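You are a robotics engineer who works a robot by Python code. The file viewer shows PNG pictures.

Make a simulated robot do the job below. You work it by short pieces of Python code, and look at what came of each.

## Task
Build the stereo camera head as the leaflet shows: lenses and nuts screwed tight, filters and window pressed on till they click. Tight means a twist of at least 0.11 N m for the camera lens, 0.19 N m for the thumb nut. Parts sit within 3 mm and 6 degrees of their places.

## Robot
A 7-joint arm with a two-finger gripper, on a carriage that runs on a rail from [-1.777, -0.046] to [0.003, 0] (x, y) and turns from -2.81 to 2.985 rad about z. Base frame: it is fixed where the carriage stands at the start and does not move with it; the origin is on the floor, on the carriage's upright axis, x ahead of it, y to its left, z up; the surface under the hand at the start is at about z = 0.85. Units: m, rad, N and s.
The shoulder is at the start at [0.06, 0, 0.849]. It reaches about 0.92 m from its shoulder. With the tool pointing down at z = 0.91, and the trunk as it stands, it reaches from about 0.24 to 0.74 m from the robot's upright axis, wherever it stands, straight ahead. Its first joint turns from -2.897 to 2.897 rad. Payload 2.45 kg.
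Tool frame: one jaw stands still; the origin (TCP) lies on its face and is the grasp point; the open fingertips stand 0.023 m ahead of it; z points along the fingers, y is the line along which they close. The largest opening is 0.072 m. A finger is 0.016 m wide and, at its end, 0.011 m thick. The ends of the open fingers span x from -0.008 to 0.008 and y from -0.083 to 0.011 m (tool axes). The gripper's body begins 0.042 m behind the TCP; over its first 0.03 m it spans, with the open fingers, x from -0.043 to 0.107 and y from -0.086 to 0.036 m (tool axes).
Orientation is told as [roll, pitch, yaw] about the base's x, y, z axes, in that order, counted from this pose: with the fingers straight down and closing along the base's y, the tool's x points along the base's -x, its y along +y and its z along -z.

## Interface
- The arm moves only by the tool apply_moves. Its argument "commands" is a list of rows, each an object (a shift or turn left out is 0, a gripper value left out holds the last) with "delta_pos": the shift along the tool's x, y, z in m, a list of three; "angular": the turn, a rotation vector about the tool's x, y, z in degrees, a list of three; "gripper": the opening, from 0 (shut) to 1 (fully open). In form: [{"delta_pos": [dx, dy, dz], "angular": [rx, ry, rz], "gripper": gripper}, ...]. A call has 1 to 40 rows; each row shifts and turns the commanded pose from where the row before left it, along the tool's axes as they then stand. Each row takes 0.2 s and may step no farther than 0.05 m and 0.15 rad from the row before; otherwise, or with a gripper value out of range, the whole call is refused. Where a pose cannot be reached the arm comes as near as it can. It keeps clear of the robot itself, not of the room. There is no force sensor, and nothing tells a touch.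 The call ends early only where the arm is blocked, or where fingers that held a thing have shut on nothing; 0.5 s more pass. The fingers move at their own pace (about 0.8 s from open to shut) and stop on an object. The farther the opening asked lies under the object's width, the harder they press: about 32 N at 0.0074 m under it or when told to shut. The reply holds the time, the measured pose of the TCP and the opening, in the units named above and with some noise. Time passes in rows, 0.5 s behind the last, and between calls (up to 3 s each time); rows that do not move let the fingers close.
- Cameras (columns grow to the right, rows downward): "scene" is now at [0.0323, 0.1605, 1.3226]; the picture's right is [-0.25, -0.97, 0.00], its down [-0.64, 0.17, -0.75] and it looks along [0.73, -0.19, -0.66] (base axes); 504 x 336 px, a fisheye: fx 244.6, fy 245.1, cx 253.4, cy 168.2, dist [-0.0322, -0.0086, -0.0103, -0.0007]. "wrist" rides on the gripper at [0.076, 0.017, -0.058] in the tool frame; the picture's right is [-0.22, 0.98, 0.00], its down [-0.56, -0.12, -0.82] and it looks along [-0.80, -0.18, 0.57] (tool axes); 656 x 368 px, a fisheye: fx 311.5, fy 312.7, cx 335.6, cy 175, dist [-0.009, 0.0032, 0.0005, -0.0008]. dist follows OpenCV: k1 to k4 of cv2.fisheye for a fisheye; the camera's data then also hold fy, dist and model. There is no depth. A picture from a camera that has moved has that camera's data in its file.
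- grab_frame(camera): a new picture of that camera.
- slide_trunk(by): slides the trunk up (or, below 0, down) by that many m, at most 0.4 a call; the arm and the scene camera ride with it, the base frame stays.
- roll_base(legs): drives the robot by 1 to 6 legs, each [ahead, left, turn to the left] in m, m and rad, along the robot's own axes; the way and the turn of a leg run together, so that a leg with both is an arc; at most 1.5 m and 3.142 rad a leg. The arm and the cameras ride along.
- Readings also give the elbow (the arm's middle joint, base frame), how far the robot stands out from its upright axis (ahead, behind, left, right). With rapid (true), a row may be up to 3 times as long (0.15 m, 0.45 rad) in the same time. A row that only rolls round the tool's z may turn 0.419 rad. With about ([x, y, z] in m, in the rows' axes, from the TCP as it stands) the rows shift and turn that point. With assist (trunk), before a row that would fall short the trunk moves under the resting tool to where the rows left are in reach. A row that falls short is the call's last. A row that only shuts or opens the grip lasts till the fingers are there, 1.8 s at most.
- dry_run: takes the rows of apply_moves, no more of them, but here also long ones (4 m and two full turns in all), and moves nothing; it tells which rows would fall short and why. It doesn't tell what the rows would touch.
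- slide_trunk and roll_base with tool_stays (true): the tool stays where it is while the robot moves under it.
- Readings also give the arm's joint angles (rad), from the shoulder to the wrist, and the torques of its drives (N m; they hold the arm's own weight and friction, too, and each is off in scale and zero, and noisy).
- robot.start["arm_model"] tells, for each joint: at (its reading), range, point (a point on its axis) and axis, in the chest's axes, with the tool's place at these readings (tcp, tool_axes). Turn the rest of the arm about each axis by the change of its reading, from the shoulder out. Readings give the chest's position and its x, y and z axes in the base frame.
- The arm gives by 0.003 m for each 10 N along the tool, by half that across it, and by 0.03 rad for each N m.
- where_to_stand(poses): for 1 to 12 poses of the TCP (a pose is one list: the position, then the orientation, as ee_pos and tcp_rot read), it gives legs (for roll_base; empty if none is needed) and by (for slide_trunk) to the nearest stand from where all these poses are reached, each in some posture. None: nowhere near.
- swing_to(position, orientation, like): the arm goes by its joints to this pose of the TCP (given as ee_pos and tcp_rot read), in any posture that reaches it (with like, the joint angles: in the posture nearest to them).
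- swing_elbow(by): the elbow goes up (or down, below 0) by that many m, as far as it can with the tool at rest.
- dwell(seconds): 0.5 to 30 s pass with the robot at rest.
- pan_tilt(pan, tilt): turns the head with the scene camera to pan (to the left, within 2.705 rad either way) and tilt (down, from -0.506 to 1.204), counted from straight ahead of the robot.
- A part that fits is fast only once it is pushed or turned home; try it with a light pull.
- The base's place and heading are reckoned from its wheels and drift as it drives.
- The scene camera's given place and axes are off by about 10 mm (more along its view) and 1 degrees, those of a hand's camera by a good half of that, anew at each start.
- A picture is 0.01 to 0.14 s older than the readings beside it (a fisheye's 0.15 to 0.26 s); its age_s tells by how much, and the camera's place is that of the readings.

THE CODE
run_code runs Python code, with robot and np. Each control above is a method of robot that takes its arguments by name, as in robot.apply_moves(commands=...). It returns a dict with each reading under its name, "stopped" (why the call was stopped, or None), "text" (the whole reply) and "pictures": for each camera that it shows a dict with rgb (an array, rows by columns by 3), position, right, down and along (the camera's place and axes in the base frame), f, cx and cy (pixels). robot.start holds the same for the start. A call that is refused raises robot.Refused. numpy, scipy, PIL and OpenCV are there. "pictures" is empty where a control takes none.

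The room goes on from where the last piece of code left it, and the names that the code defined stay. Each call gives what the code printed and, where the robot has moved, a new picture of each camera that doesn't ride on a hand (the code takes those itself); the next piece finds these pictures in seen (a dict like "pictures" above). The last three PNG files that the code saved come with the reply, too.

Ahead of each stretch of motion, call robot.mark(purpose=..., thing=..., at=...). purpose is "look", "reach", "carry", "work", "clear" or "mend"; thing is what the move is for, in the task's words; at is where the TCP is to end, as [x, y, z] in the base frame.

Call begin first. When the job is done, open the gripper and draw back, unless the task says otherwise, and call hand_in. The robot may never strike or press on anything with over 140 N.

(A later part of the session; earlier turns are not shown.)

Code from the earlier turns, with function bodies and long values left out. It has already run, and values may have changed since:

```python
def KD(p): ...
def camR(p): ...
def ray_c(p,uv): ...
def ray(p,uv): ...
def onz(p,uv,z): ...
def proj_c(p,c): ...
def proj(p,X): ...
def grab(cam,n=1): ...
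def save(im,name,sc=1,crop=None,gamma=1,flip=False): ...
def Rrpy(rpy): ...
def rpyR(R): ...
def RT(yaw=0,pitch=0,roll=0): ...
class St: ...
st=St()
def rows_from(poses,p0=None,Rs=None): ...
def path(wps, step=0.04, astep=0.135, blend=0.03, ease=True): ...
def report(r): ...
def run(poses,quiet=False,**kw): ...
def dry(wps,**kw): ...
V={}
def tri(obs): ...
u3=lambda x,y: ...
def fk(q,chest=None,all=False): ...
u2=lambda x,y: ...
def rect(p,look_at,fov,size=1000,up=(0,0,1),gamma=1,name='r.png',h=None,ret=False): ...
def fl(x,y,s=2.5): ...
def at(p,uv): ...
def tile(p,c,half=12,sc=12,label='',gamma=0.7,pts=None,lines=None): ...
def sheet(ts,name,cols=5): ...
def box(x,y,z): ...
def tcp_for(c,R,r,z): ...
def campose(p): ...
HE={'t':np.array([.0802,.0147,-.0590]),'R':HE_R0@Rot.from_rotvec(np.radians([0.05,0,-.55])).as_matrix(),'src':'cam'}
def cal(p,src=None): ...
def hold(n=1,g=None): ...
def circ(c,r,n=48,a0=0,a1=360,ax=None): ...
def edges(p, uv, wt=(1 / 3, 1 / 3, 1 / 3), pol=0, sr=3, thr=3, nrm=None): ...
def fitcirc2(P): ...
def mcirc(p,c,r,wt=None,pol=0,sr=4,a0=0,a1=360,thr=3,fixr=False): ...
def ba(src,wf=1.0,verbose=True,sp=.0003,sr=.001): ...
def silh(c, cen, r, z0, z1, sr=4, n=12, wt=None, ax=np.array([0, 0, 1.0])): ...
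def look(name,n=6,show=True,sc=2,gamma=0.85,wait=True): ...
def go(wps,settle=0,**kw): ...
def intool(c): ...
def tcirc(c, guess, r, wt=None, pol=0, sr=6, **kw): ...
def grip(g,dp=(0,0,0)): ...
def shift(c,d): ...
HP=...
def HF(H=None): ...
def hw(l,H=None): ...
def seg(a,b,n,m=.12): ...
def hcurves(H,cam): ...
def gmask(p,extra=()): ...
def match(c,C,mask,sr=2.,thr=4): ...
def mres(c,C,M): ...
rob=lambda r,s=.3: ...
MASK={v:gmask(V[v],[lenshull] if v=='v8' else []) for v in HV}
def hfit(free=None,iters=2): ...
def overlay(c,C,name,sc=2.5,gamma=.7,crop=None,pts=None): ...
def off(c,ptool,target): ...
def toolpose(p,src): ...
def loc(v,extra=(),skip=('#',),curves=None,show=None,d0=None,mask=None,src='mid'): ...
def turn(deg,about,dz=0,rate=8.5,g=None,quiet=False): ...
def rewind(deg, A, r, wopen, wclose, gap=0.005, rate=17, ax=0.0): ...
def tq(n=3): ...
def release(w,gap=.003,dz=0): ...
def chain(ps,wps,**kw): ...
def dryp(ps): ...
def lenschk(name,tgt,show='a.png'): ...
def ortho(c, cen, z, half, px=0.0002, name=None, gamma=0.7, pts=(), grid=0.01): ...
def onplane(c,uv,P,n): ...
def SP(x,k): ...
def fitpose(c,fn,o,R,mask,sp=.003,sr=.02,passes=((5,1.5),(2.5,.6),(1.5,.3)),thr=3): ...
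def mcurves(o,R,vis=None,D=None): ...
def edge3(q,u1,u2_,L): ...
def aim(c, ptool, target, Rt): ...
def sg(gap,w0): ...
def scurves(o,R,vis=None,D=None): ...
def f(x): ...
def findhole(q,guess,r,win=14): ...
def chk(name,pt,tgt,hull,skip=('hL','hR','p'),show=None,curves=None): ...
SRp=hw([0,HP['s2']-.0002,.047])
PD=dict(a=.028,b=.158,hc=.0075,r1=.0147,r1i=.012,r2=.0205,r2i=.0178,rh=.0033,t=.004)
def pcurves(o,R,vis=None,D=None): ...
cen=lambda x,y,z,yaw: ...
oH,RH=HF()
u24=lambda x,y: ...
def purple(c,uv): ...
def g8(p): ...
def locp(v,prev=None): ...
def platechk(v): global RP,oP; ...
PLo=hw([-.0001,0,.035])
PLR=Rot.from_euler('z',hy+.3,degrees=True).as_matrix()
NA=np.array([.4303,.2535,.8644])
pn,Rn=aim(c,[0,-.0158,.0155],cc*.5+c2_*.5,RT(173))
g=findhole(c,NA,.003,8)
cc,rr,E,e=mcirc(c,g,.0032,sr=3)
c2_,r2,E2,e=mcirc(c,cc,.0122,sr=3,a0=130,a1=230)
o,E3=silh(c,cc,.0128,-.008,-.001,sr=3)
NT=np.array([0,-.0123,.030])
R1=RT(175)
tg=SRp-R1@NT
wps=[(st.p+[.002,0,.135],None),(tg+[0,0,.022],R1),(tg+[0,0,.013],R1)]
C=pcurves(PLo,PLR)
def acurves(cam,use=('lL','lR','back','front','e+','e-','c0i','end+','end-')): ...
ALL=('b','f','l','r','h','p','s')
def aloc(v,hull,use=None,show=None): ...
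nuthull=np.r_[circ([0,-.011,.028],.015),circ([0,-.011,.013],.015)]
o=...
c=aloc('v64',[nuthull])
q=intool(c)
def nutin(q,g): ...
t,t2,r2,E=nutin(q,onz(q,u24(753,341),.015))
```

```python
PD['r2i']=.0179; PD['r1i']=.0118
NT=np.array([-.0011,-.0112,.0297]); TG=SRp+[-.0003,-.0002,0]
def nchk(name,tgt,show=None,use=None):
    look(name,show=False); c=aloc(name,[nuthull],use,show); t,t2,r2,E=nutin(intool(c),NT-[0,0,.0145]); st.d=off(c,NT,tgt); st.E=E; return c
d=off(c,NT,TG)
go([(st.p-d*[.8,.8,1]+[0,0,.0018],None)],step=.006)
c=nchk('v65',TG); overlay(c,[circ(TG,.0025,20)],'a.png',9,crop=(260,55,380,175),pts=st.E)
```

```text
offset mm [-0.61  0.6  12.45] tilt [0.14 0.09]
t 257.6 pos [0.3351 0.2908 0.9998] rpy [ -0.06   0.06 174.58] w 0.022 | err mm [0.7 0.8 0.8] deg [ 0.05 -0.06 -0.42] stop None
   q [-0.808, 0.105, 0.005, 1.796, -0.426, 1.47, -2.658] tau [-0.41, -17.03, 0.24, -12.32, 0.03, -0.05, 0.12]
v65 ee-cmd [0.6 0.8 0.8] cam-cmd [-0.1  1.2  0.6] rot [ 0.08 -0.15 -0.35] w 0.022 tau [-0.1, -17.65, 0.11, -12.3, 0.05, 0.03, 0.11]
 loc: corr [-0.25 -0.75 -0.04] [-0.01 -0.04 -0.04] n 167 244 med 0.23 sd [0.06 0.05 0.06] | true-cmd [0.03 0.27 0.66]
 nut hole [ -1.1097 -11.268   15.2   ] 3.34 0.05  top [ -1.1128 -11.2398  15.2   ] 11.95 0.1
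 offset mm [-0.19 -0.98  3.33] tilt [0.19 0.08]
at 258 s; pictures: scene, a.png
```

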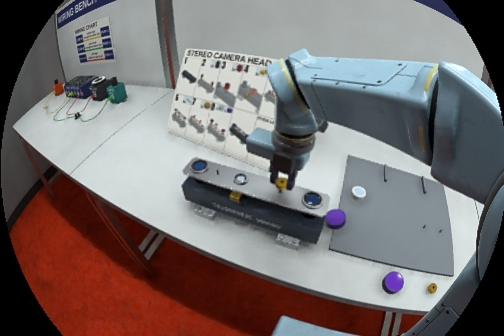

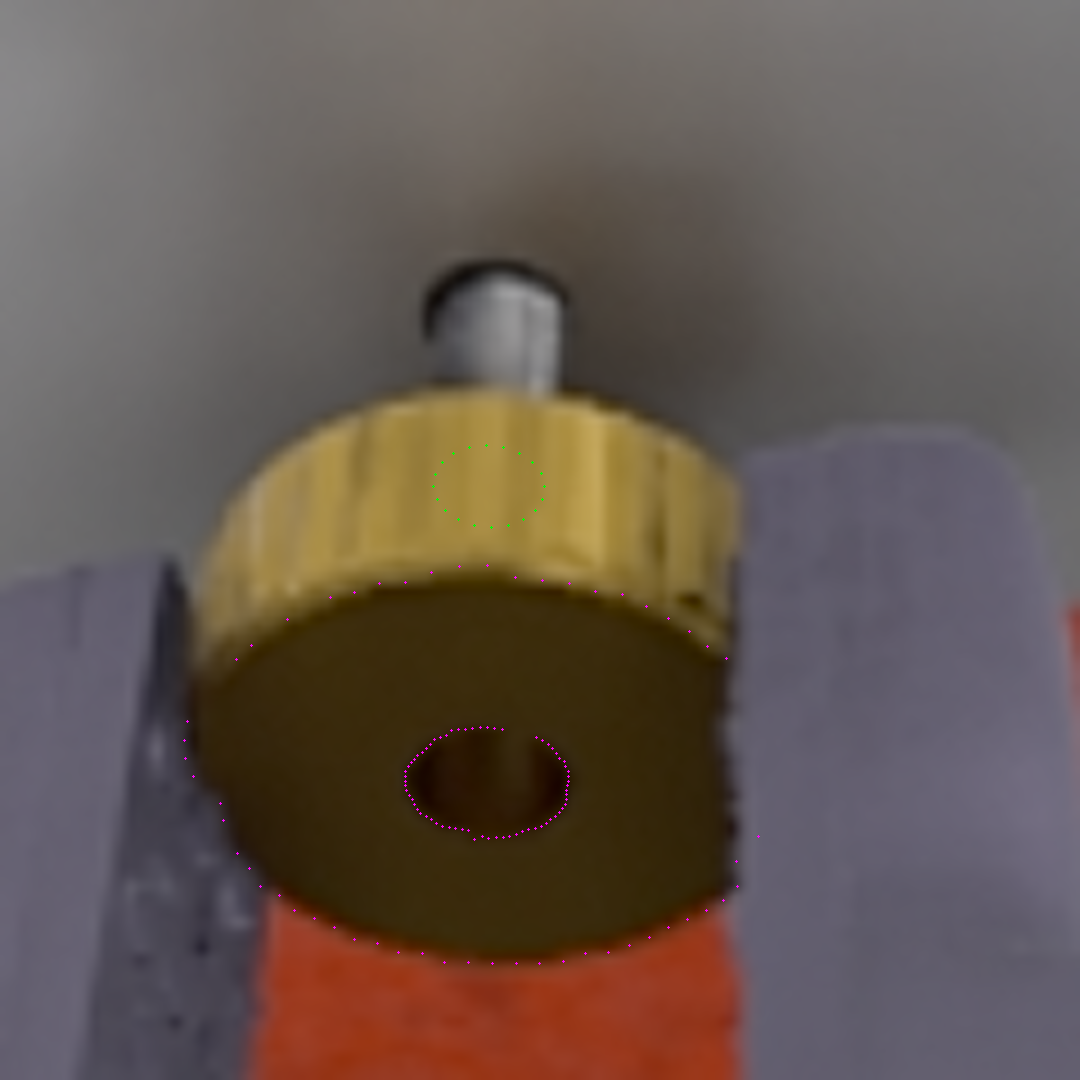

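```python
go([(st.p+[.0003,.0007,-.002],None)],step=.004)
c=nchk('v66',TG)
if np.hypot(*st.d[:2])<.0009:
    p0=st.p-st.d*[.6,.6,0]
    go([(p0,None),(p0+[0,0,-st.d[2]-.004],None)],step=.002,blend=0,ease=False)
    c=nchk('v67',TG)
overlay(c,[circ(TG,.0025,20)],'a.png',9,crop=(260,55,380,175),pts=st.E)
```

```text
t 258.6 pos [0.3344 0.2898 0.9974] rpy [  0.06   0.06 174.58] w 0.022 | err mm [-0.3 -0.9  0.4] deg [-0.06 -0.05 -0.42] stop None
   q [-0.808, 0.105, 0.005, 1.801, -0.422, 1.463, -2.655] tau [-0.09, -17.27, 0.02, -11.92, 0.1, -0.04, 0.12]
v66 ee-cmd [-0.3 -0.9  0.5] cam-cmd [-0.9  0.6 -0.2] rot [ 0.13 -0.15 -0.41] w 0.022 tau [-0.35, -17.89, -0.07, -12.34, 0.08, 0.0, 0.09]
 loc: corr [ 0.23 -0.33  0.26] [-0.02 -0.06 -0.01] n 163 239 med 0.23 sd [0.06 0.05 0.06] | true-cmd [-0.37 -0.5   0.43]
 nut hole [ -1.1358 -11.2598  15.2   ] 3.33 0.05  top [ -1.1143 -11.2054  15.2   ] 11.95 0.08
 offset mm [-0.27 -1.02  1.1 ] tilt [0.21 0.11]
at 259 s; pictures: scene, a.png
```

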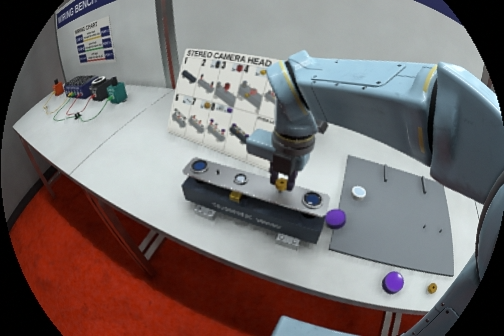

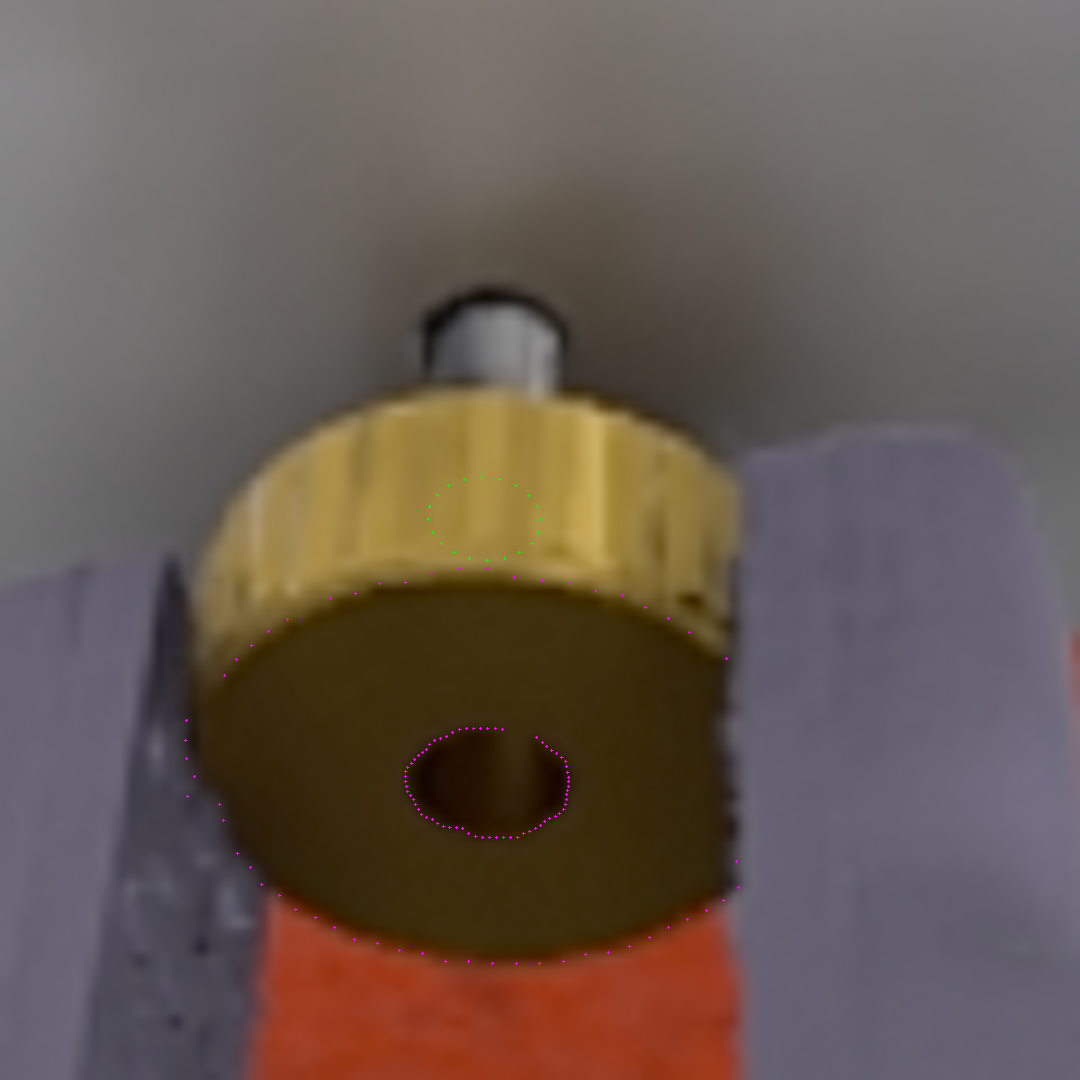

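```python
p0=st.p+[.0002,.0007,0]
go([(p0,None),(p0+[0,0,-.0048],None)],step=.0017,blend=0,ease=False)
c=nchk('v67',TG)
overlay(c,[circ(TG,.0025,20)],'a.png',9,crop=(260,55,380,175),pts=st.E)
```

```text
t 260.1 pos [0.3347 0.2928 0.9934] rpy [  0.06   0.06 174.69] w 0.022 | err mm [-0.2  1.4  1.2] deg [-0.06 -0.05 -0.31] stop None
   q [-0.81, 0.112, 0.007, 1.81, -0.417, 1.443, -2.646] tau [0.13, -17.36, -0.28, -12.2, 0.12, 0.07, 0.08]
v67 ee-cmd [-0.2  1.4  1.3] cam-cmd [-0.6  0.3  0.8] rot [ 0.15 -0.12 -0.38] w 0.022 tau [-0.31, -17.69, 0.15, -12.37, 0.04, 0.03, 0.1]
 loc: corr [ 0.36 -0.66 -0.71] [-0.05 -0.06 -0.04] n 153 236 med 0.23 sd [0.06 0.05 0.06] | true-cmd [-0.02  0.21  0.35]
 nut hole [ -1.1181 -11.2437  15.2   ] 3.32 0.06  top [ -1.1115 -11.2027  15.2   ] 11.95 0.08
 offset mm [ 0.26  0.38 -3.77] tilt [0.18 0.1 ]
at 261 s; pictures: scene, a.png
```

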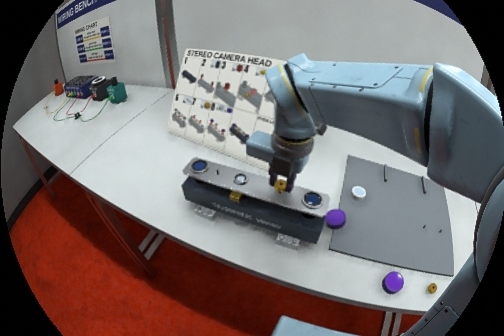

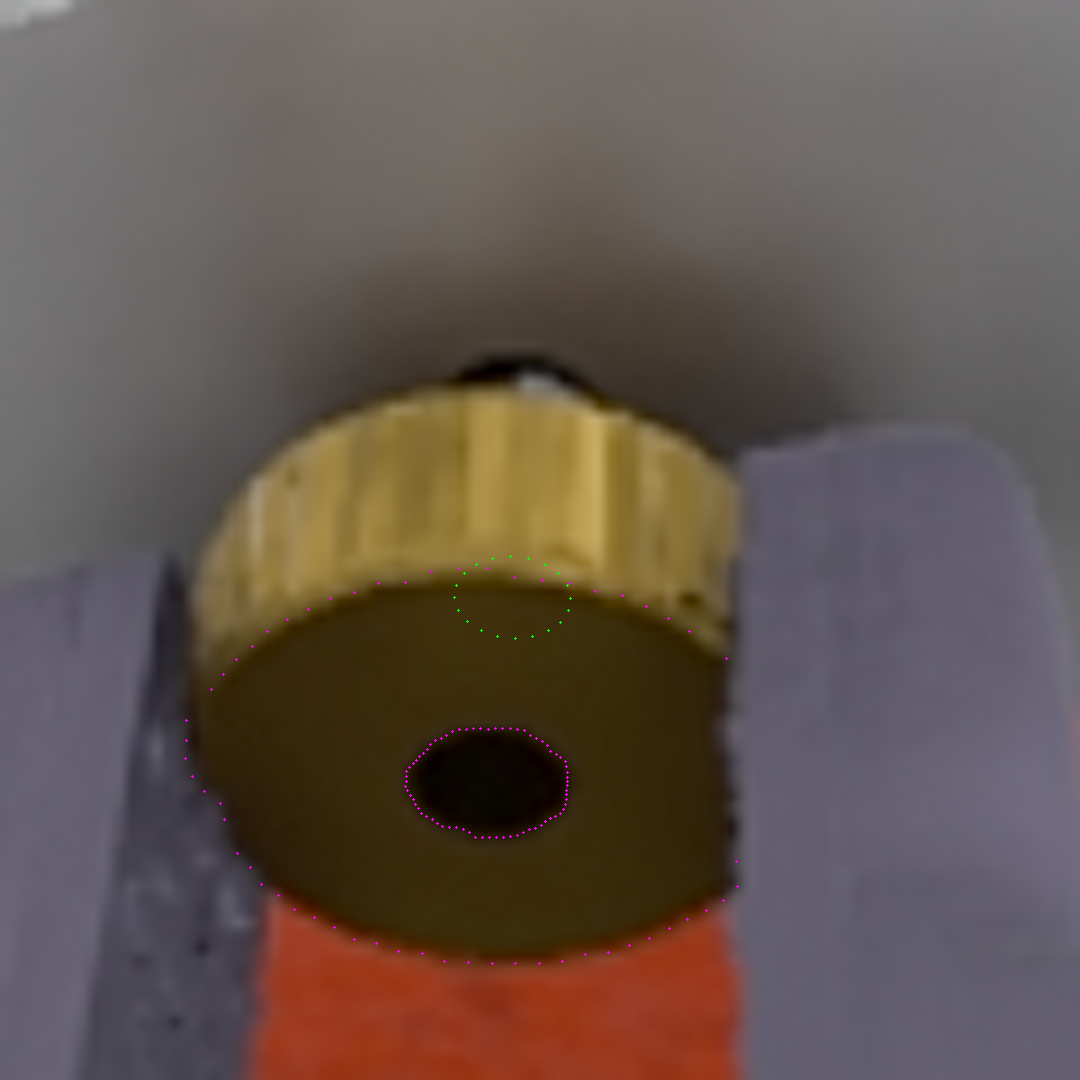

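```python
for i in range(3):
    go([(st.p+[0,0,-.003],None)],step=.003,ease=False)
    c=nchk('v68',TG)
    if c['e'][2]-st.p[2]>.0013: break
overlay(c,[circ(TG,.0025,20)],'a.png',9,crop=(260,55,380,175),pts=st.E)
```

```text
t 261.2 pos [0.3349 0.2927 0.9899] rpy [ -0.06   0.06 174.58] w 0.022 | err mm [0.  1.3 0.7] deg [ 0.05 -0.06 -0.42] stop None
   q [-0.808, 0.112, 0.007, 1.815, -0.414, 1.435, -2.642] tau [-0.07, -16.96, -0.03, -12.07, 0.11, -0.05, 0.18]
v68 ee-cmd [0.  1.3 0.6] cam-cmd [-0.4  2.2  0.7] rot [ 0.14 -0.09 -0.4 ] w 0.022 tau [-0.32, -17.52, 0.08, -12.15, 0.05, -0.03, 0.11]
 loc: corr [ 0.24 -1.56  0.08] [-0.01 -0.04 -0.05] n 150 238 med 0.24 sd [0.06 0.05 0.05] | true-cmd [0.03 0.17 0.73]
 nut hole [ -1.1367 -11.2431  15.2   ] 3.32 0.06  top [ -1.1086 -11.2173  15.2   ] 11.96 0.1
 offset mm [ 0.28  0.35 -6.39] tilt [0.13 0.12]
t 262.0 pos [0.3345 0.2914 0.988 ] rpy [ -0.06   0.06 174.58] w 0.022 | err mm [-0.4 -0.   1.8] deg [ 0.05 -0.06 -0.42] stop None
   q [-0.808, 0.113, 0.007, 1.822, -0.408, 1.426, -2.641] tau [0.43, -15.76, 0.0, -11.09, 0.07, -0.34, 0.1]
v68 ee-cmd [-0.4 -0.   1.8] cam-cmd [-1.6  0.8  2. ] rot [ 0.06 -0.09 -0.38] w 0.022 tau [0.36, -15.34, -0.15, -11.32, -0.06, -0.19, 0.12]
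 loc: corr [ 0.48 -0.36 -0.15] [ 0.06 -0.04 -0.05] n 150 231 med 0.26 sd [0.06 0.05 0.06] | true-cmd [-0.49  0.03  1.77]
 nut hole [ -1.1032 -11.2091  15.2   ] 3.32 0.07  top [ -1.0784 -11.1703  15.2   ] 11.98 0.09
 offset mm [-0.24  0.21 -8.35] tilt [0.13 0.13]
at 263 s; pictures: scene, a.png
```

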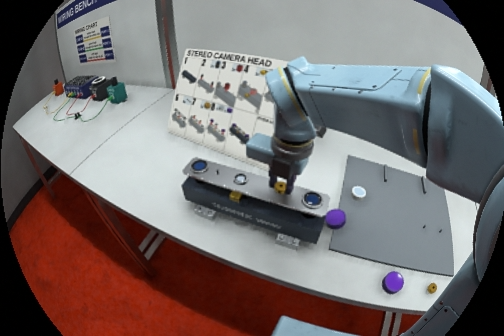

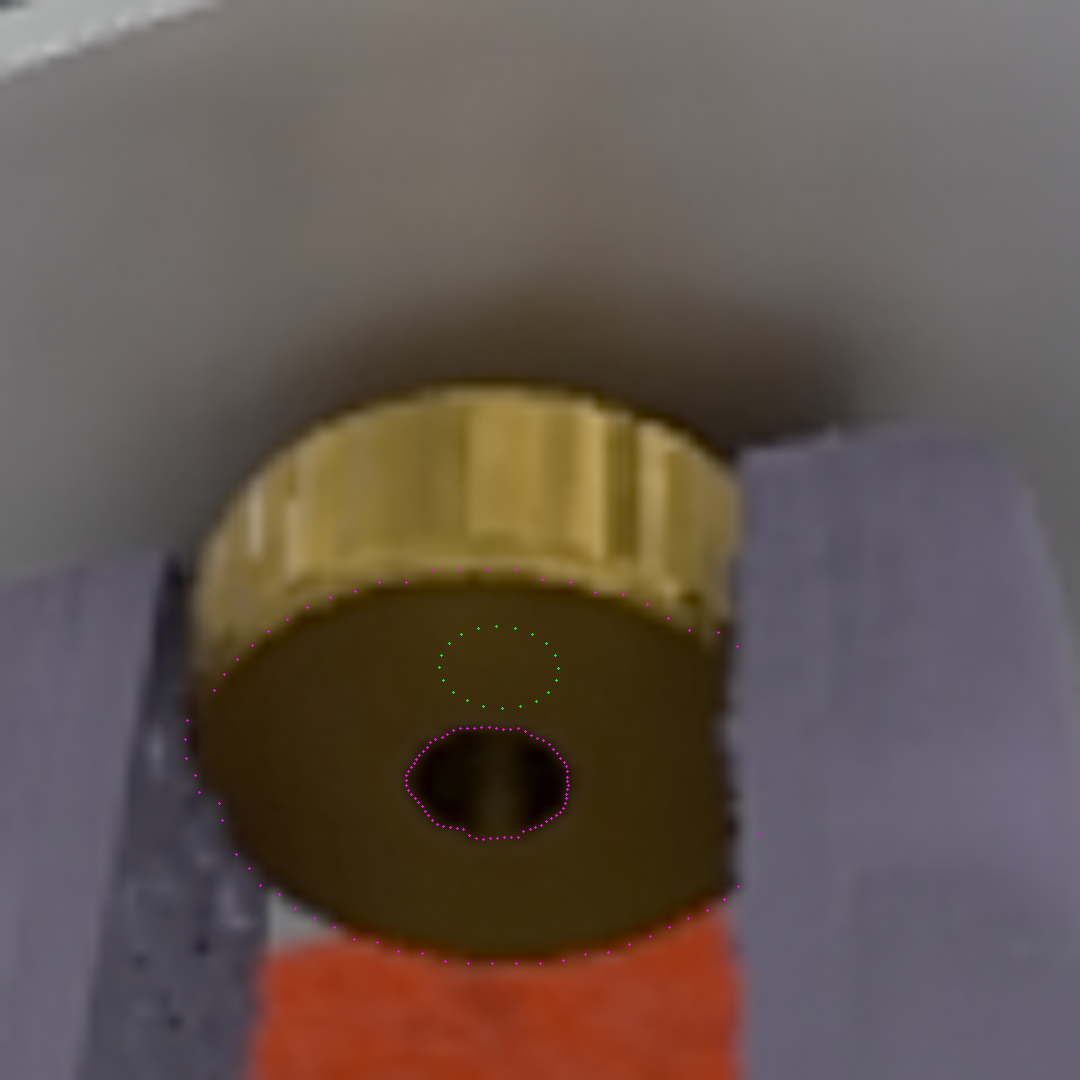

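```python
robot.mark(purpose='work',thing='thumb nut',at=list(st.p))
AX=st.p+st.R@[NT[0],NT[1],0]; print(AX,TG)
turn(178.5,NT,dz=.0009); c=nchk('v69',TG,'a.png')
```

```text
[0.3348 0.3027 0.9862] [0.3347 0.3025 0.9666]
t 267.1 pos [0.335  0.314  0.9877] rpy [ 0.   -0.23 -3.9 ] w 0.022 | err mm [0.7 0.1 2.4] deg [-0.01 -0.23 -0.4 ] stop None
   q [-1.068, 0.157, -0.248, 1.77, -0.379, 1.443, 0.464] tau [-1.06, -15.47, -0.2, -10.58, 0.12, 0.15, 0.12]
v69 ee-cmd [0.7 0.1 2.4] cam-cmd [0.9 0.7 2.1] rot [-0.08 -0.21 -0.39] w 0.022 tau [-0.7, -15.8, 0.1, -10.65, 0.07, 0.13, 0.16]
 loc: corr [-0.67 -0.4  -0.37] [-0.03 -0.04  0.12] n 102 165 med 0.25 sd [0.04 0.07 0.05] | true-cmd [0.11 0.01 1.91]
 nut hole [ -1.1252 -11.2275  15.2   ] 3.27 0.06  top [ -1.02   -11.1548  15.2   ] 12.0 0.09
 offset mm [ 0.29  0.07 -9.11] tilt [ 0.25 -0.11]
at 268 s; pictures: scene, a.png
```

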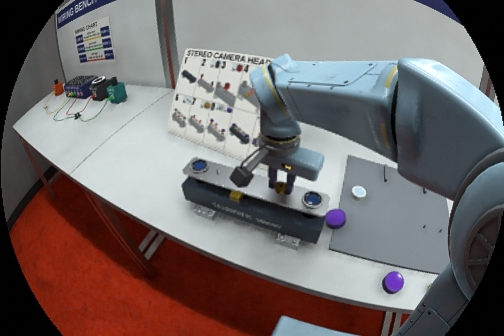

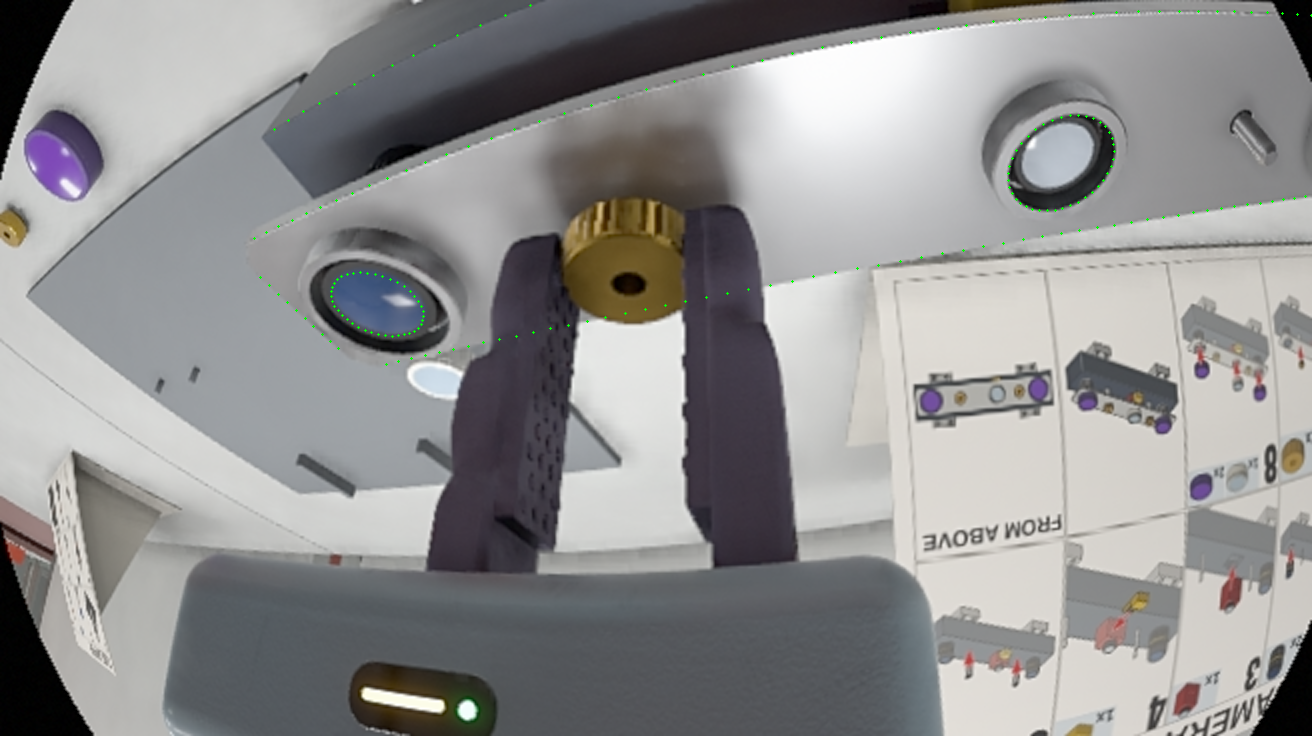

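```python
turn(110.5,NT,dz=.0002)
NT=np.array([0,-.0112,.0297])
AX[2]=.9666+.0297-.0094-.0006
rewind(289,AX,.0116,.036,0,gap=.0064)
turn(289,NT,dz=.0013); c=nchk('v70',TG,'a.png')
```

```text
t 270.6 pos [0.3453 0.2994 0.9873] rpy [   0.06    0.   -114.13] w 0.022 | err mm [-0.1  0.3  2.2] deg [-0.02 -0.05 -0.13] stop None
   q [-1.25, 0.164, -0.508, 1.782, -0.332, 1.445, 2.297] tau [-0.82, -14.75, -0.62, -10.79, 0.36, 0.2, 0.18]
t 275.6 pos [0.3333 0.2904 0.987 ] rpy [  0.29  -0.17 174.64] w 0.0238 | err mm [-0.5 -0.7  0.7] deg [-0.27  0.2  -0.36] stop None
   q [-0.799, 0.113, 0.019, 1.82, -0.415, 1.435, -2.641] tau [-1.35, -17.45, 0.78, -11.89, 0.46, 0.01, 0.18]
t 282.9 pos [0.3455 0.2968 0.9865] rpy [   0.06    0.17 -114.59] w 0.0238 | err mm [ 0.5 -0.9  1.5] deg [ 0.13 -0.12 -0.59] stop None
   q [-1.255, 0.159, -0.515, 1.789, -0.33, 1.436, 2.306] tau [-1.09, -16.16, -0.46, -10.97, 0.38, 0.53, 0.09]
v70 ee-cmd [ 0.5 -0.9  1.5] cam-cmd [-0.1  0.5  2.5] rot [ 0.17 -0.07 -0.54] w 0.0238 tau [-1.01, -16.89, -0.24, -11.32, 0.35, 0.43, 0.16]
 loc: corr [ 0.25 -1.   -1.19] [-0.05 -0.12 -0.01] n 52 96 med 0.36 sd [0.06 0.2  0.11] | true-cmd [ 0.47 -1.22  0.79]
 nut hole [  0.2557 -11.7489  15.2   ] 3.2 0.09  top [  0.3445 -11.7344  15.2   ] 11.98 0.1
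 offset mm [  0.67  -1.34 -10.55] tilt [0.19 0.12]
at 283 s; pictures: scene, a.png
```

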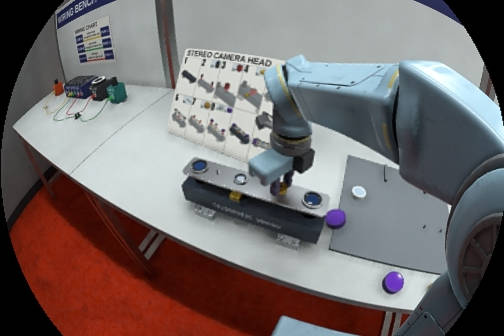

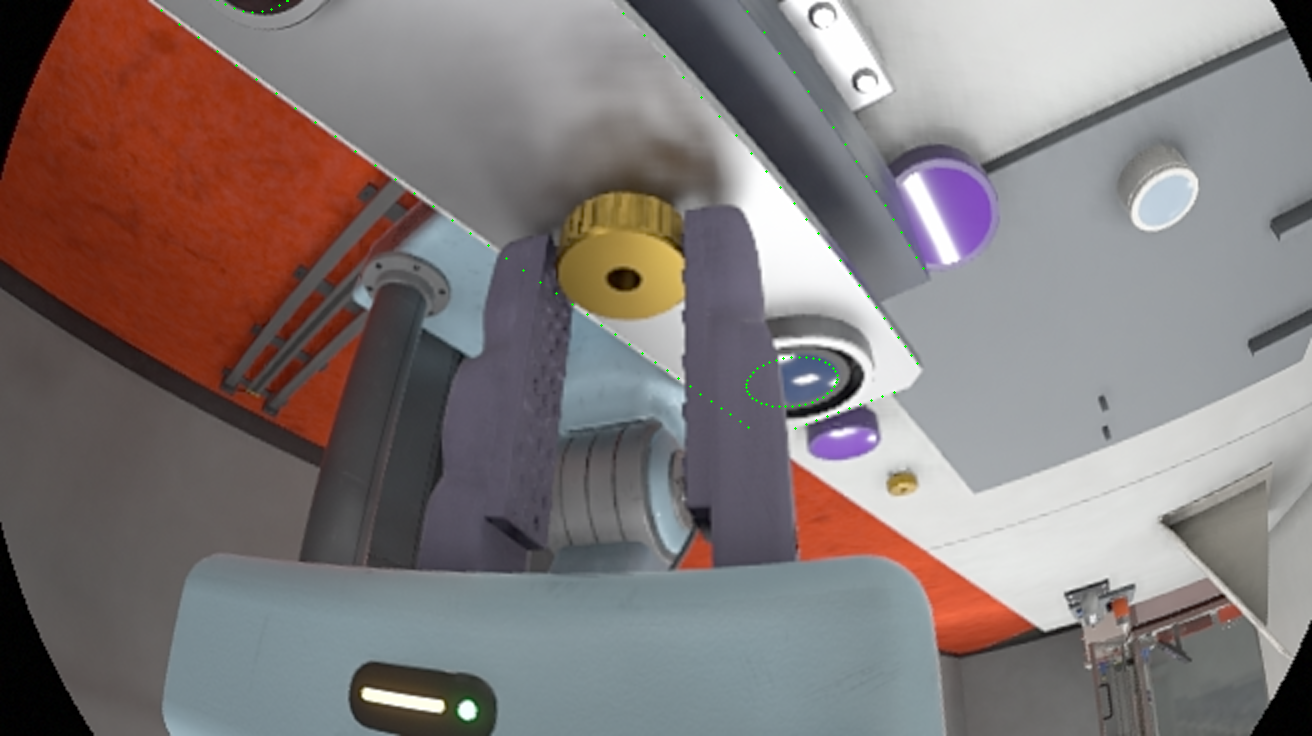

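```python
NT=np.array([0,-.0118,.0297]); AX[1]+=.0003
AX[2]=.9666+.0297-.0104-.0007
rewind(289,AX,.0119,.036,0,gap=.006)
turn(289,NT,dz=.0012); tot=867
if st.r['joint torques'][6]<.25:
    AX[2]-=.0009
    rewind(289,AX,.0119,.036,0,gap=.006)
    for a in (102,68,34,17,17,17,17,17):
        turn(a,NT,dz=a/360*.0011); tot+=a
        if st.r['joint torques'][6]>.26: break
print(tot); c=nchk('v71',TG,'a.png')
```

```text
t 288.4 pos [0.3333 0.2905 0.9882] rpy [  0.    -0.17 174.98] w 0.0228 | err mm [-0.4 -0.6  3. ] deg [ 0.02  0.17 -0.02] stop None
   q [-0.852, 0.113, -0.04, 1.822, -0.403, 1.431, -2.656] tau [0.19, -17.22, -0.58, -11.45, 0.04, -0.01, 0.12]
t 295.6 pos [0.345  0.2979 0.9873] rpy [  -0.23   -0.23 -114.31] w 0.0225 | err mm [-0.5 -0.2  3.3] deg [-0.12  0.3  -0.31] stop None
   q [-1.271, 0.166, -0.534, 1.782, -0.326, 1.45, 2.288] tau [-0.39, -18.44, -1.95, -14.14, -0.02, -0.34, 0.13]
t 300.6 pos [0.3347 0.2908 0.9889] rpy [  0.23  -0.06 174.98] w 0.0237 | err mm [ 1.  -0.3  4.6] deg [-0.22  0.08 -0.02] stop None
   q [-0.866, 0.113, -0.056, 1.819, -0.408, 1.438, -2.656] tau [-0.18, -16.54, 0.06, -11.82, 0.15, -0.04, 0.16]
t 303.4 pos [0.3244 0.3048 0.9876] rpy [ 0.17  0.06 72.42] w 0.0237 | err mm [ 0.9 -1.5  3.6] deg [-0.    0.18 -0.58] stop None
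   q [-0.963, 0.124, -0.117, 1.808, -0.396, 1.438, -0.838] tau [0.14, -16.06, 0.02, -12.98, 0.05, -0.29, 0.0]
t 305.4 pos [0.3337 0.3138 0.9874] rpy [0.06 0.46 4.76] w 0.0237 | err mm [-0.  -0.8  3.6] deg [ 0.02  0.46 -0.24] stop None
   q [-1.023, 0.157, -0.195, 1.768, -0.377, 1.45, 0.314] tau [1.22, -18.84, -1.59, -13.78, -0.41, -0.23, 0.13]
t 306.5 pos [0.3404 0.3133 0.9881] rpy [  0.11   0.   -29.05] w 0.0237 | err mm [-0.1  0.1  4.4] deg [ 0.1  -0.06 -0.05] stop None
   q [-1.131, 0.168, -0.337, 1.761, -0.356, 1.447, 0.871] tau [-0.16, -18.64, -0.6, -11.08, -0.07, 0.67, 0.1]
t 307.2 pos [0.343  0.3107 0.9876] rpy [  0.     0.   -46.41] w 0.0237 | err mm [-0.2 -0.4  4. ] deg [ 0.    0.   -0.41] stop None
   q [-1.148, 0.171, -0.367, 1.759, -0.353, 1.449, 1.157] tau [-1.21, -18.82, -0.54, -10.47, 0.09, 0.32, 0.14]
t 307.9 pos [0.3444 0.3085 0.9867] rpy [ -0.06  -0.06 -63.03] w 0.0237 | err mm [-0.9  0.3  3.1] deg [-0.08  0.03 -0.03] stop None
   q [-1.164, 0.171, -0.396, 1.761, -0.347, 1.449, 1.436] tau [-0.27, -17.52, -2.0, -11.49, -0.21, 0.29, 0.1]
t 308.7 pos [0.3467 0.3062 0.9867] rpy [  0.06   0.06 -80.27] w 0.0237 | err mm [0.3 1.3 3.2] deg [ 0.07 -0.05 -0.27] stop None
   q [-1.183, 0.169, -0.426, 1.768, -0.34, 1.445, 1.723] tau [0.32, -16.43, -1.37, -9.17, -0.24, 0.53, 0.11]
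t 309.4 pos [0.3463 0.3024 0.9877] rpy [  0.06   0.11 -97.23] w 0.0237 | err mm [-0.2  1.   4.2] deg [ 0.11 -0.07 -0.23] stop None
   q [-1.204, 0.164, -0.454, 1.775, -0.337, 1.443, 2.011] tau [-0.43, -18.49, -1.47, -9.43, 0.01, 0.5, 0.08]
t 310.2 pos [0.3463 0.2977 0.9866] rpy [   0.06    0.17 -114.19] w 0.0237 | err mm [ 0.8 -0.4  3.2] deg [ 0.13 -0.12 -0.19] stop None
   q [-1.227, 0.157, -0.482, 1.785, -0.333, 1.436, 2.302] tau [-0.82, -17.63, -1.06, -9.57, 0.26, 0.58, 0.1]
1156
v71 ee-cmd [ 0.8 -0.4  3.2] cam-cmd [1.  0.7 4.7] rot [ 0.32 -0.09 -0.18] w 0.0237 tau [-0.58, -17.41, -0.72, -10.1, 0.1, 0.66, 0.14]
 loc: corr [-0.88 -1.84 -1.51] [-0.09 -0.11 -0.01] n 44 89 med 0.52 sd [0.06 0.21 0.12] | true-cmd [-0.01 -1.67  2.42]
 nut hole [  1.9111 -10.94    15.2   ] 3.19 0.05  top [  1.9327 -10.9079  15.2   ] 11.66 0.07
 offset mm [  0.2  -1.2 -10.5] tilt [0.2  0.23]
at 311 s; pictures: scene, a.png
```

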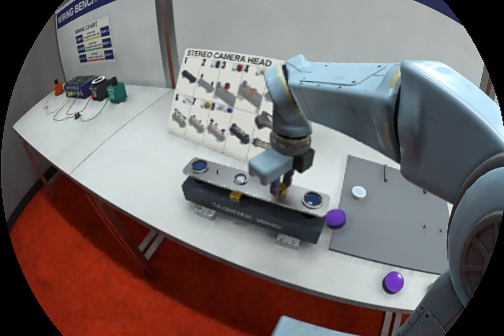

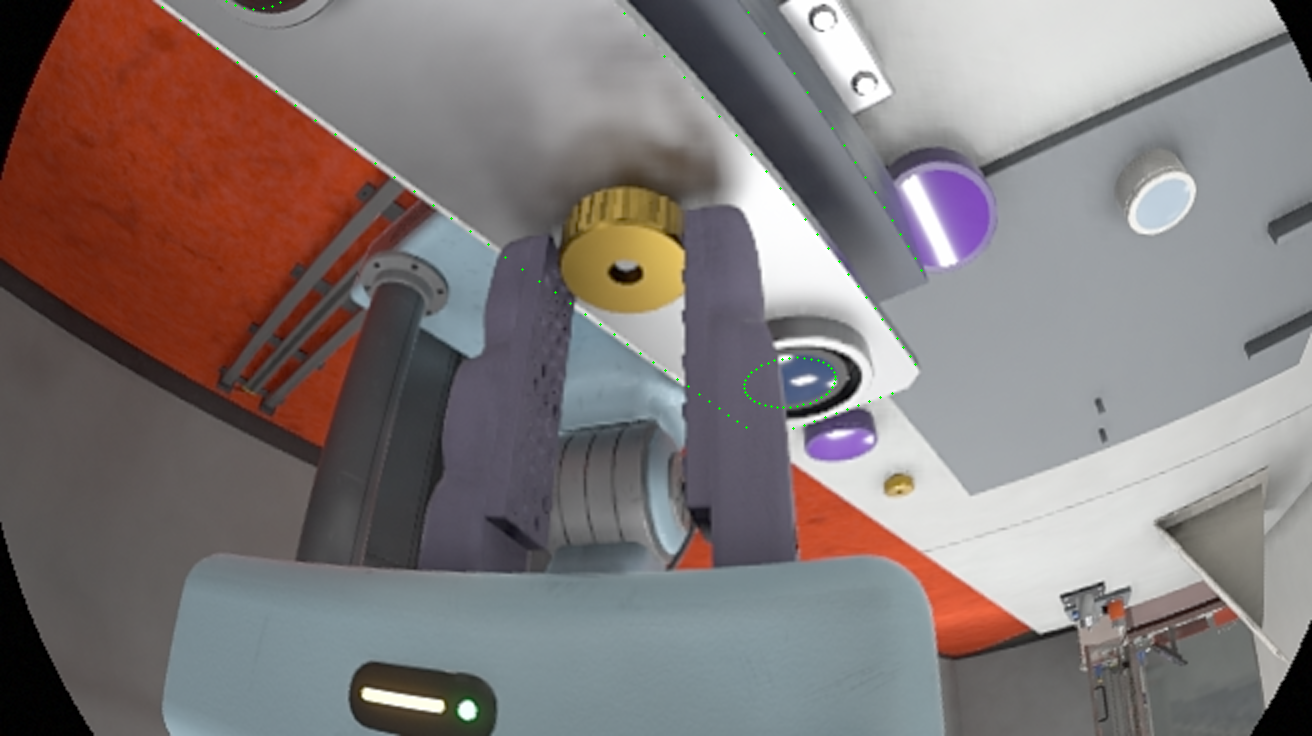

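```python
q=intool(c); t,t2,r2,E=nutin(q,np.array([.0019,-.011,.0152])); t=HE['t']+(t2-HE['t'])*.01197/r2; print(t)
overlay(q,[circ(t+[0,0,dz],.002,30) for dz in (.002,.003,.004)],'a.png',24,crop=(295,120,330,150))
st.p[2]=.9865; AX[2]=.9853
rewind(255,AX,.0119,.036,0,gap=.006)
for a in [34]+[17]*13:
    turn(a,NT,dz=a/360*.0011); tot+=a
    if st.r['joint torques'][6]>.26: break
print(tot); tq(2)
```

```text
nut hole [  1.9061 -10.9442  15.2   ] 3.19 0.06  top [  1.9328 -10.9069  15.2   ] 11.66 0.07
[-0.0002 -0.0116  0.0172]
t 315.3 pos [0.3277 0.2946 0.9875] rpy [  0.23   0.06 140.66] w 0.0218 | err mm [0.4 0.9 2.2] deg [-0.21  0.1  -0.34] stop None
   q [-0.833, 0.11, 0.0, 1.829, -0.408, 1.428, -2.032] tau [-0.94, -15.36, 0.29, -11.6, 0.05, -0.19, 0.14]
t 316.5 pos [0.3237 0.2991 0.9868] rpy [  0.11   0.   106.57] w 0.0218 | err mm [ 0.3 -0.3  1.6] deg [-0.03  0.11 -0.43] stop None
   q [-0.866, 0.113, -0.021, 1.827, -0.403, 1.426, -1.426] tau [-0.63, -17.1, -0.14, -11.4, -0.02, -0.09, 0.09]
t 317.2 pos [0.3236 0.3031 0.9867] rpy [ 0.   -0.06 89.9 ] w 0.0218 | err mm [0.7 0.2 1.6] deg [ 0.06 -0.   -0.1 ] stop None
   q [-0.883, 0.117, -0.033, 1.82, -0.401, 1.426, -1.127] tau [-0.3, -17.29, -0.33, -11.58, 0.04, 0.06, 0.15]
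t 318.1 pos [0.3243 0.306  0.9869] rpy [ 0.11  0.   72.94] w 0.0218 | err mm [ 0.9 -0.3  1.8] deg [ 0.03  0.11 -0.06] stop None
   q [-1.004, 0.124, -0.162, 1.812, -0.386, 1.429, -0.848] tau [-0.49, -16.98, 0.15, -11.59, 0.12, 0.36, 0.15]
t 318.9 pos [0.3262 0.3088 0.9866] rpy [ 0.11  0.06 55.69] w 0.0218 | err mm [ 1.3 -0.7  1.6] deg [ 0.02  0.13 -0.31] stop None
   q [-1.018, 0.133, -0.178, 1.801, -0.384, 1.433, -0.55] tau [-1.26, -17.69, 0.1, -12.3, 0.09, 0.07, 0.1]
t 319.7 pos [0.3286 0.3115 0.9872] rpy [ 0.11 -0.06 38.85] w 0.0226 | err mm [ 1.3 -0.6  2.2] deg [ 0.13  0.03 -0.15] stop None
   q [-1.033, 0.141, -0.195, 1.792, -0.38, 1.435, -0.262] tau [-2.43, -17.43, 0.81, -12.3, 0.35, 0.11, 0.15]
t 320.5 pos [0.3301 0.3134 0.9868] rpy [ 0.11 -0.06 21.94] w 0.0226 | err mm [-0.2 -0.4  1.9] deg [ 0.13 -0.01 -0.06] stop None
   q [-1.049, 0.148, -0.216, 1.782, -0.377, 1.436, 0.024] tau [-2.32, -16.72, 0.66, -12.09, 0.5, 0.12, 0.15]
t 321.2 pos [0.3337 0.3135 0.9861] rpy [0.   0.06 4.76] w 0.0226 | err mm [ 0.  -1.1  1.2] deg [-0.    0.06 -0.24] stop None
   q [-1.063, 0.157, -0.241, 1.773, -0.374, 1.44, 0.314] tau [-1.27, -16.35, 0.78, -13.07, 0.42, -0.18, 0.13]
t 322.0 pos [0.3364 0.3139 0.9866] rpy [  0.    0.  -12.2] w 0.0226 | err mm [-0.8 -0.5  1.8] deg [ 0.   0.  -0.2] stop None
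   q [-1.079, 0.164, -0.267, 1.766, -0.37, 1.443, 0.597] tau [-3.06, -16.73, 1.5, -13.43, 0.72, 0.02, 0.18]
t 322.7 pos [0.3404 0.3125 0.9856] rpy [  0.     0.06 -29.16] w 0.0226 | err mm [-0.  -0.7  0.8] deg [ 0.03  0.05 -0.16] stop None
   q [-1.093, 0.168, -0.295, 1.763, -0.363, 1.445, 0.878] tau [-0.01, -16.72, -0.48, -13.12, 0.28, -0.14, 0.09]
t 323.5 pos [0.3426 0.3106 0.9853] rpy [ -0.11   0.06 -46.29] w 0.0226 | err mm [-0.6 -0.5  0.6] deg [-0.04  0.12 -0.29] stop None
   q [-1.11, 0.169, -0.323, 1.763, -0.358, 1.447, 1.162] tau [-1.45, -19.8, -0.21, -13.46, 0.31, -0.06, 0.11]
t 324.2 pos [0.3447 0.3082 0.9865] rpy [ -0.11  -0.11 -63.43] w 0.0226 | err mm [-0.5 -0.   1.8] deg [-0.15  0.05 -0.43] stop None
   q [-1.127, 0.169, -0.353, 1.765, -0.353, 1.445, 1.449] tau [-1.18, -19.67, -0.94, -14.01, 0.27, -0.18, 0.13]
t 324.9 pos [0.346  0.3046 0.9844] rpy [ -0.06  -0.06 -80.16] w 0.0226 | err mm [-0.3 -0.3 -0.2] deg [-0.07  0.05 -0.16] stop None
   q [-1.145, 0.168, -0.382, 1.77, -0.347, 1.443, 1.73] tau [-0.1, -17.02, -1.84, -12.92, -0.07, -0.17, 0.12]
t 325.7 pos [0.3446 0.3015 0.987 ] rpy [ -0.11   0.   -97.23] w 0.0219 | err mm [-1.8  0.1  2.4] deg [ 0.01  0.11 -0.23] stop None
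   q [-1.23, 0.168, -0.485, 1.778, -0.33, 1.442, 2.005] tau [0.97, -18.25, -1.93, -11.25, 0.04, 0.16, 0.12]
t 326.5 pos [0.3441 0.2979 0.9857] rpy [  -0.11   -0.06 -114.36] w 0.0219 | err mm [-1.4 -0.2  1.2] deg [-0.01  0.13 -0.36] stop None
   q [-1.253, 0.161, -0.513, 1.789, -0.326, 1.438, 2.3] tau [-0.02, -17.38, -1.75, -11.52, -0.06, 0.15, 0.08]
1411
 tau7 [0.08, 0.0, 0.08] 0.053
at 327 s; pictures: scene, a.png
```

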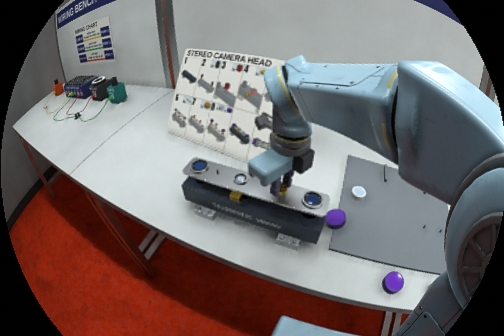

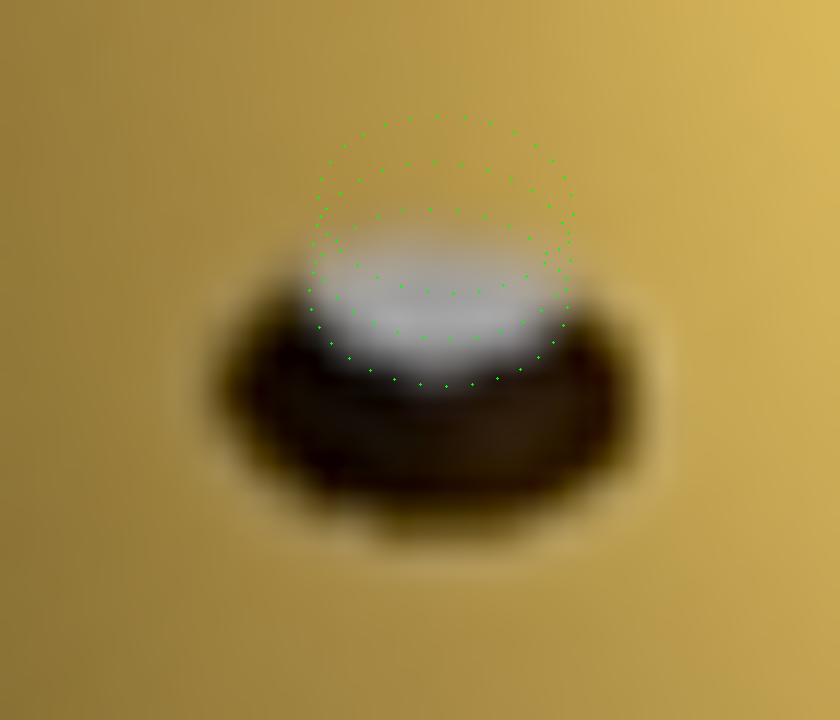

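```python
look('v72',show=False,wait=False); q=intool(V['v72'])
g=findhole(q,np.array([0,-.011,.016]),.003,3); t,t2,r2,E=nutin(q,np.array([0.0005,-.011,.016])); t=HE['t']+(t2-HE['t'])*.01197/r2; print(t)
overlay(q,[circ(t+[0,0,dz],.002,30) for dz in (.001,.002,.003)]+[circ(t,.0033)],'a.png',24,crop=(295,120,330,150))
sheet([tile(V[v],(312,128),42,6,v) for v in ('v70','v71','v72')],'b.png')
for v in ('v70','v71','v72'): cc=aloc(v,[nuthull]); print(cc['e'])
```

```text
v72 ee-cmd [-1.4 -0.2  1.2] cam-cmd [-1.7 -0.4  1.7] rot [ 0.04  0.15 -0.32] w 0.0219 tau [-0.05, -16.88, -1.4, -11.17, 0.01, 0.16, 0.08]
 nut hole [  0.9745 -10.7722  16.    ] 3.26 0.06  top [  0.9681 -10.7322  16.    ] 11.83 0.1
[ 0.     -0.011   0.0169]
 loc: corr [ 0.25 -1.   -1.19] [-0.05 -0.12 -0.01] n 52 96 med 0.36 sd [0.06 0.2  0.11] | true-cmd [ 0.47 -1.22  0.79]
[0.3454 0.2965 0.9858]
 loc: corr [-0.88 -1.84 -1.51] [-0.09 -0.11 -0.01] n 44 89 med 0.52 sd [0.06 0.21 0.12] | true-cmd [-0.01 -1.67  2.42]
[0.3455 0.2964 0.9858]
 loc: corr [ 0.97  0.11 -0.69] [-0.03 -0.12  0.04] n 47 95 med 0.45 sd [0.05 0.13 0.09] | true-cmd [-0.57 -0.18  0.72]
[0.3449 0.2979 0.9852]
at 327 s; pictures: a.png, b.png
```

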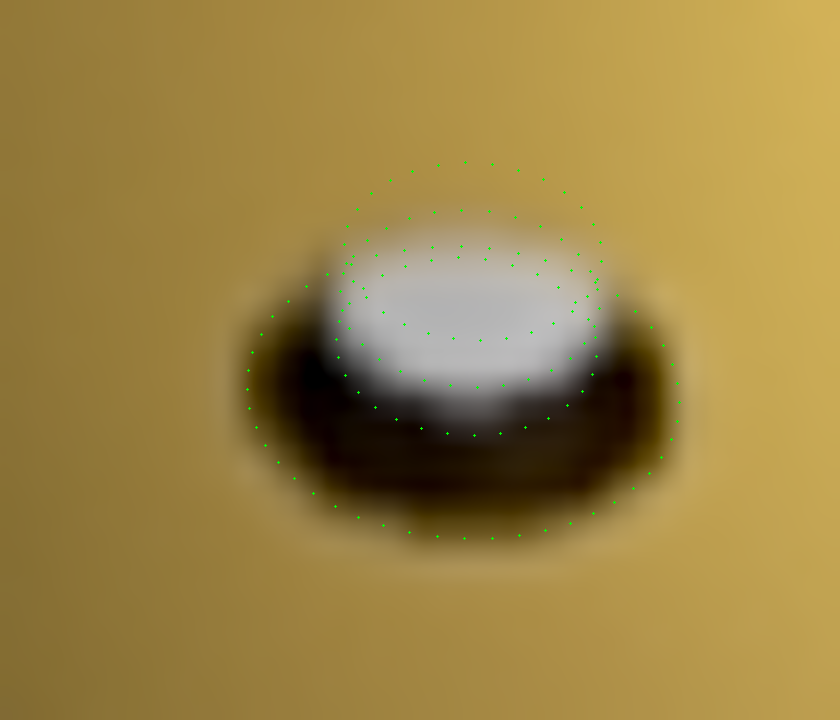

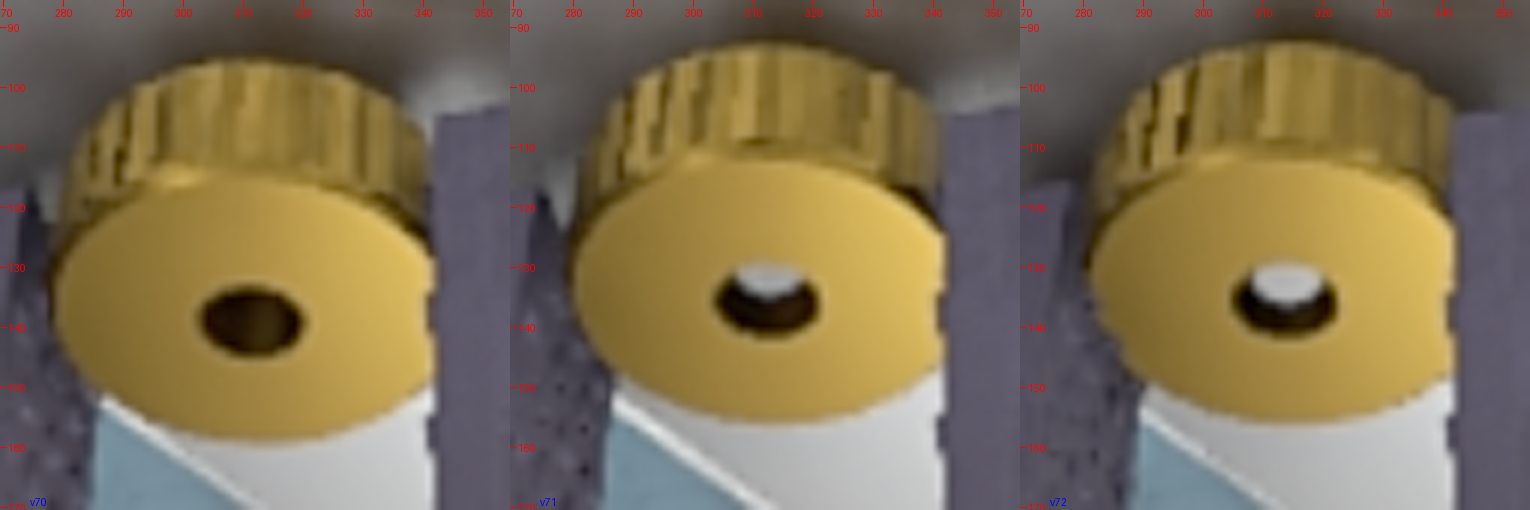

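```python
st.p[2]=.9855; AX[2]=.9842
rewind(110,AX,.0116,.036,0,gap=.0064)
for a in [25]+[12]*7:
    turn(a,NT,dz=a/360*.001,rate=6.3); tot+=a
    if st.r['joint torques'][6]>.36: break
print(tot); tq(2)
```

```text
t 330.5 pos [0.3358 0.3131 0.9857] rpy [ 0.11  0.17 -4.07] w 0.0235 | err mm [ 0.2 -1.4  1.5] deg [ 0.13  0.16 -0.07] stop None
   q [-1.04, 0.161, -0.218, 1.773, -0.372, 1.435, 0.468] tau [0.24, -19.18, -0.84, -11.97, -0.19, 0.16, 0.15]
t 331.7 pos [0.34   0.3127 0.9852] rpy [  0.11   0.11 -29.11] w 0.0235 | err mm [-0.5 -0.4  1.1] deg [ 0.16  0.04 -0.11] stop None
   q [-1.061, 0.166, -0.258, 1.768, -0.363, 1.435, 0.887] tau [0.48, -20.86, -1.59, -12.0, -0.2, 0.24, 0.16]
t 332.5 pos [0.3425 0.3124 0.9857] rpy [  0.11   0.11 -40.79] w 0.0235 | err mm [0.  0.7 1.6] deg [0.16 0.01 0.21] stop None
   q [-1.072, 0.168, -0.278, 1.766, -0.358, 1.435, 1.08] tau [0.38, -20.08, -1.8, -13.79, -0.18, -0.1, 0.2]
t 333.2 pos [0.345  0.3091 0.9849] rpy [ -0.17  -0.06 -53.11] w 0.0233 | err mm [ 0.8 -0.8  0.8] deg [-0.15  0.1  -0.11] stop None
   q [-1.086, 0.171, -0.3, 1.765, -0.361, 1.442, 1.286] tau [0.64, -17.66, -0.83, -13.3, 0.2, -0.46, 0.16]
t 334.0 pos [0.3454 0.306  0.985 ] rpy [ -0.29  -0.06 -64.97] w 0.0225 | err mm [-0.  -1.7  1. ] deg [-0.17  0.24  0.03] stop None
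   q [-1.159, 0.175, -0.394, 1.766, -0.346, 1.447, 1.466] tau [-0.43, -16.69, -1.31, -13.9, 0.16, -0.33, 0.31]
t 334.7 pos [0.3443 0.3054 0.9858] rpy [ -0.23   0.   -76.49] w 0.0225 | err mm [-1.9 -0.   1.8] deg [-0.05  0.22  0.51] stop None
   q [-1.173, 0.171, -0.414, 1.772, -0.339, 1.442, 1.658] tau [0.58, -17.86, -1.25, -13.3, 0.46, -0.32, 0.44]
1484
 tau7 [0.44, 0.4, 0.28] 0.373
at 336 s; pictures: scene
```

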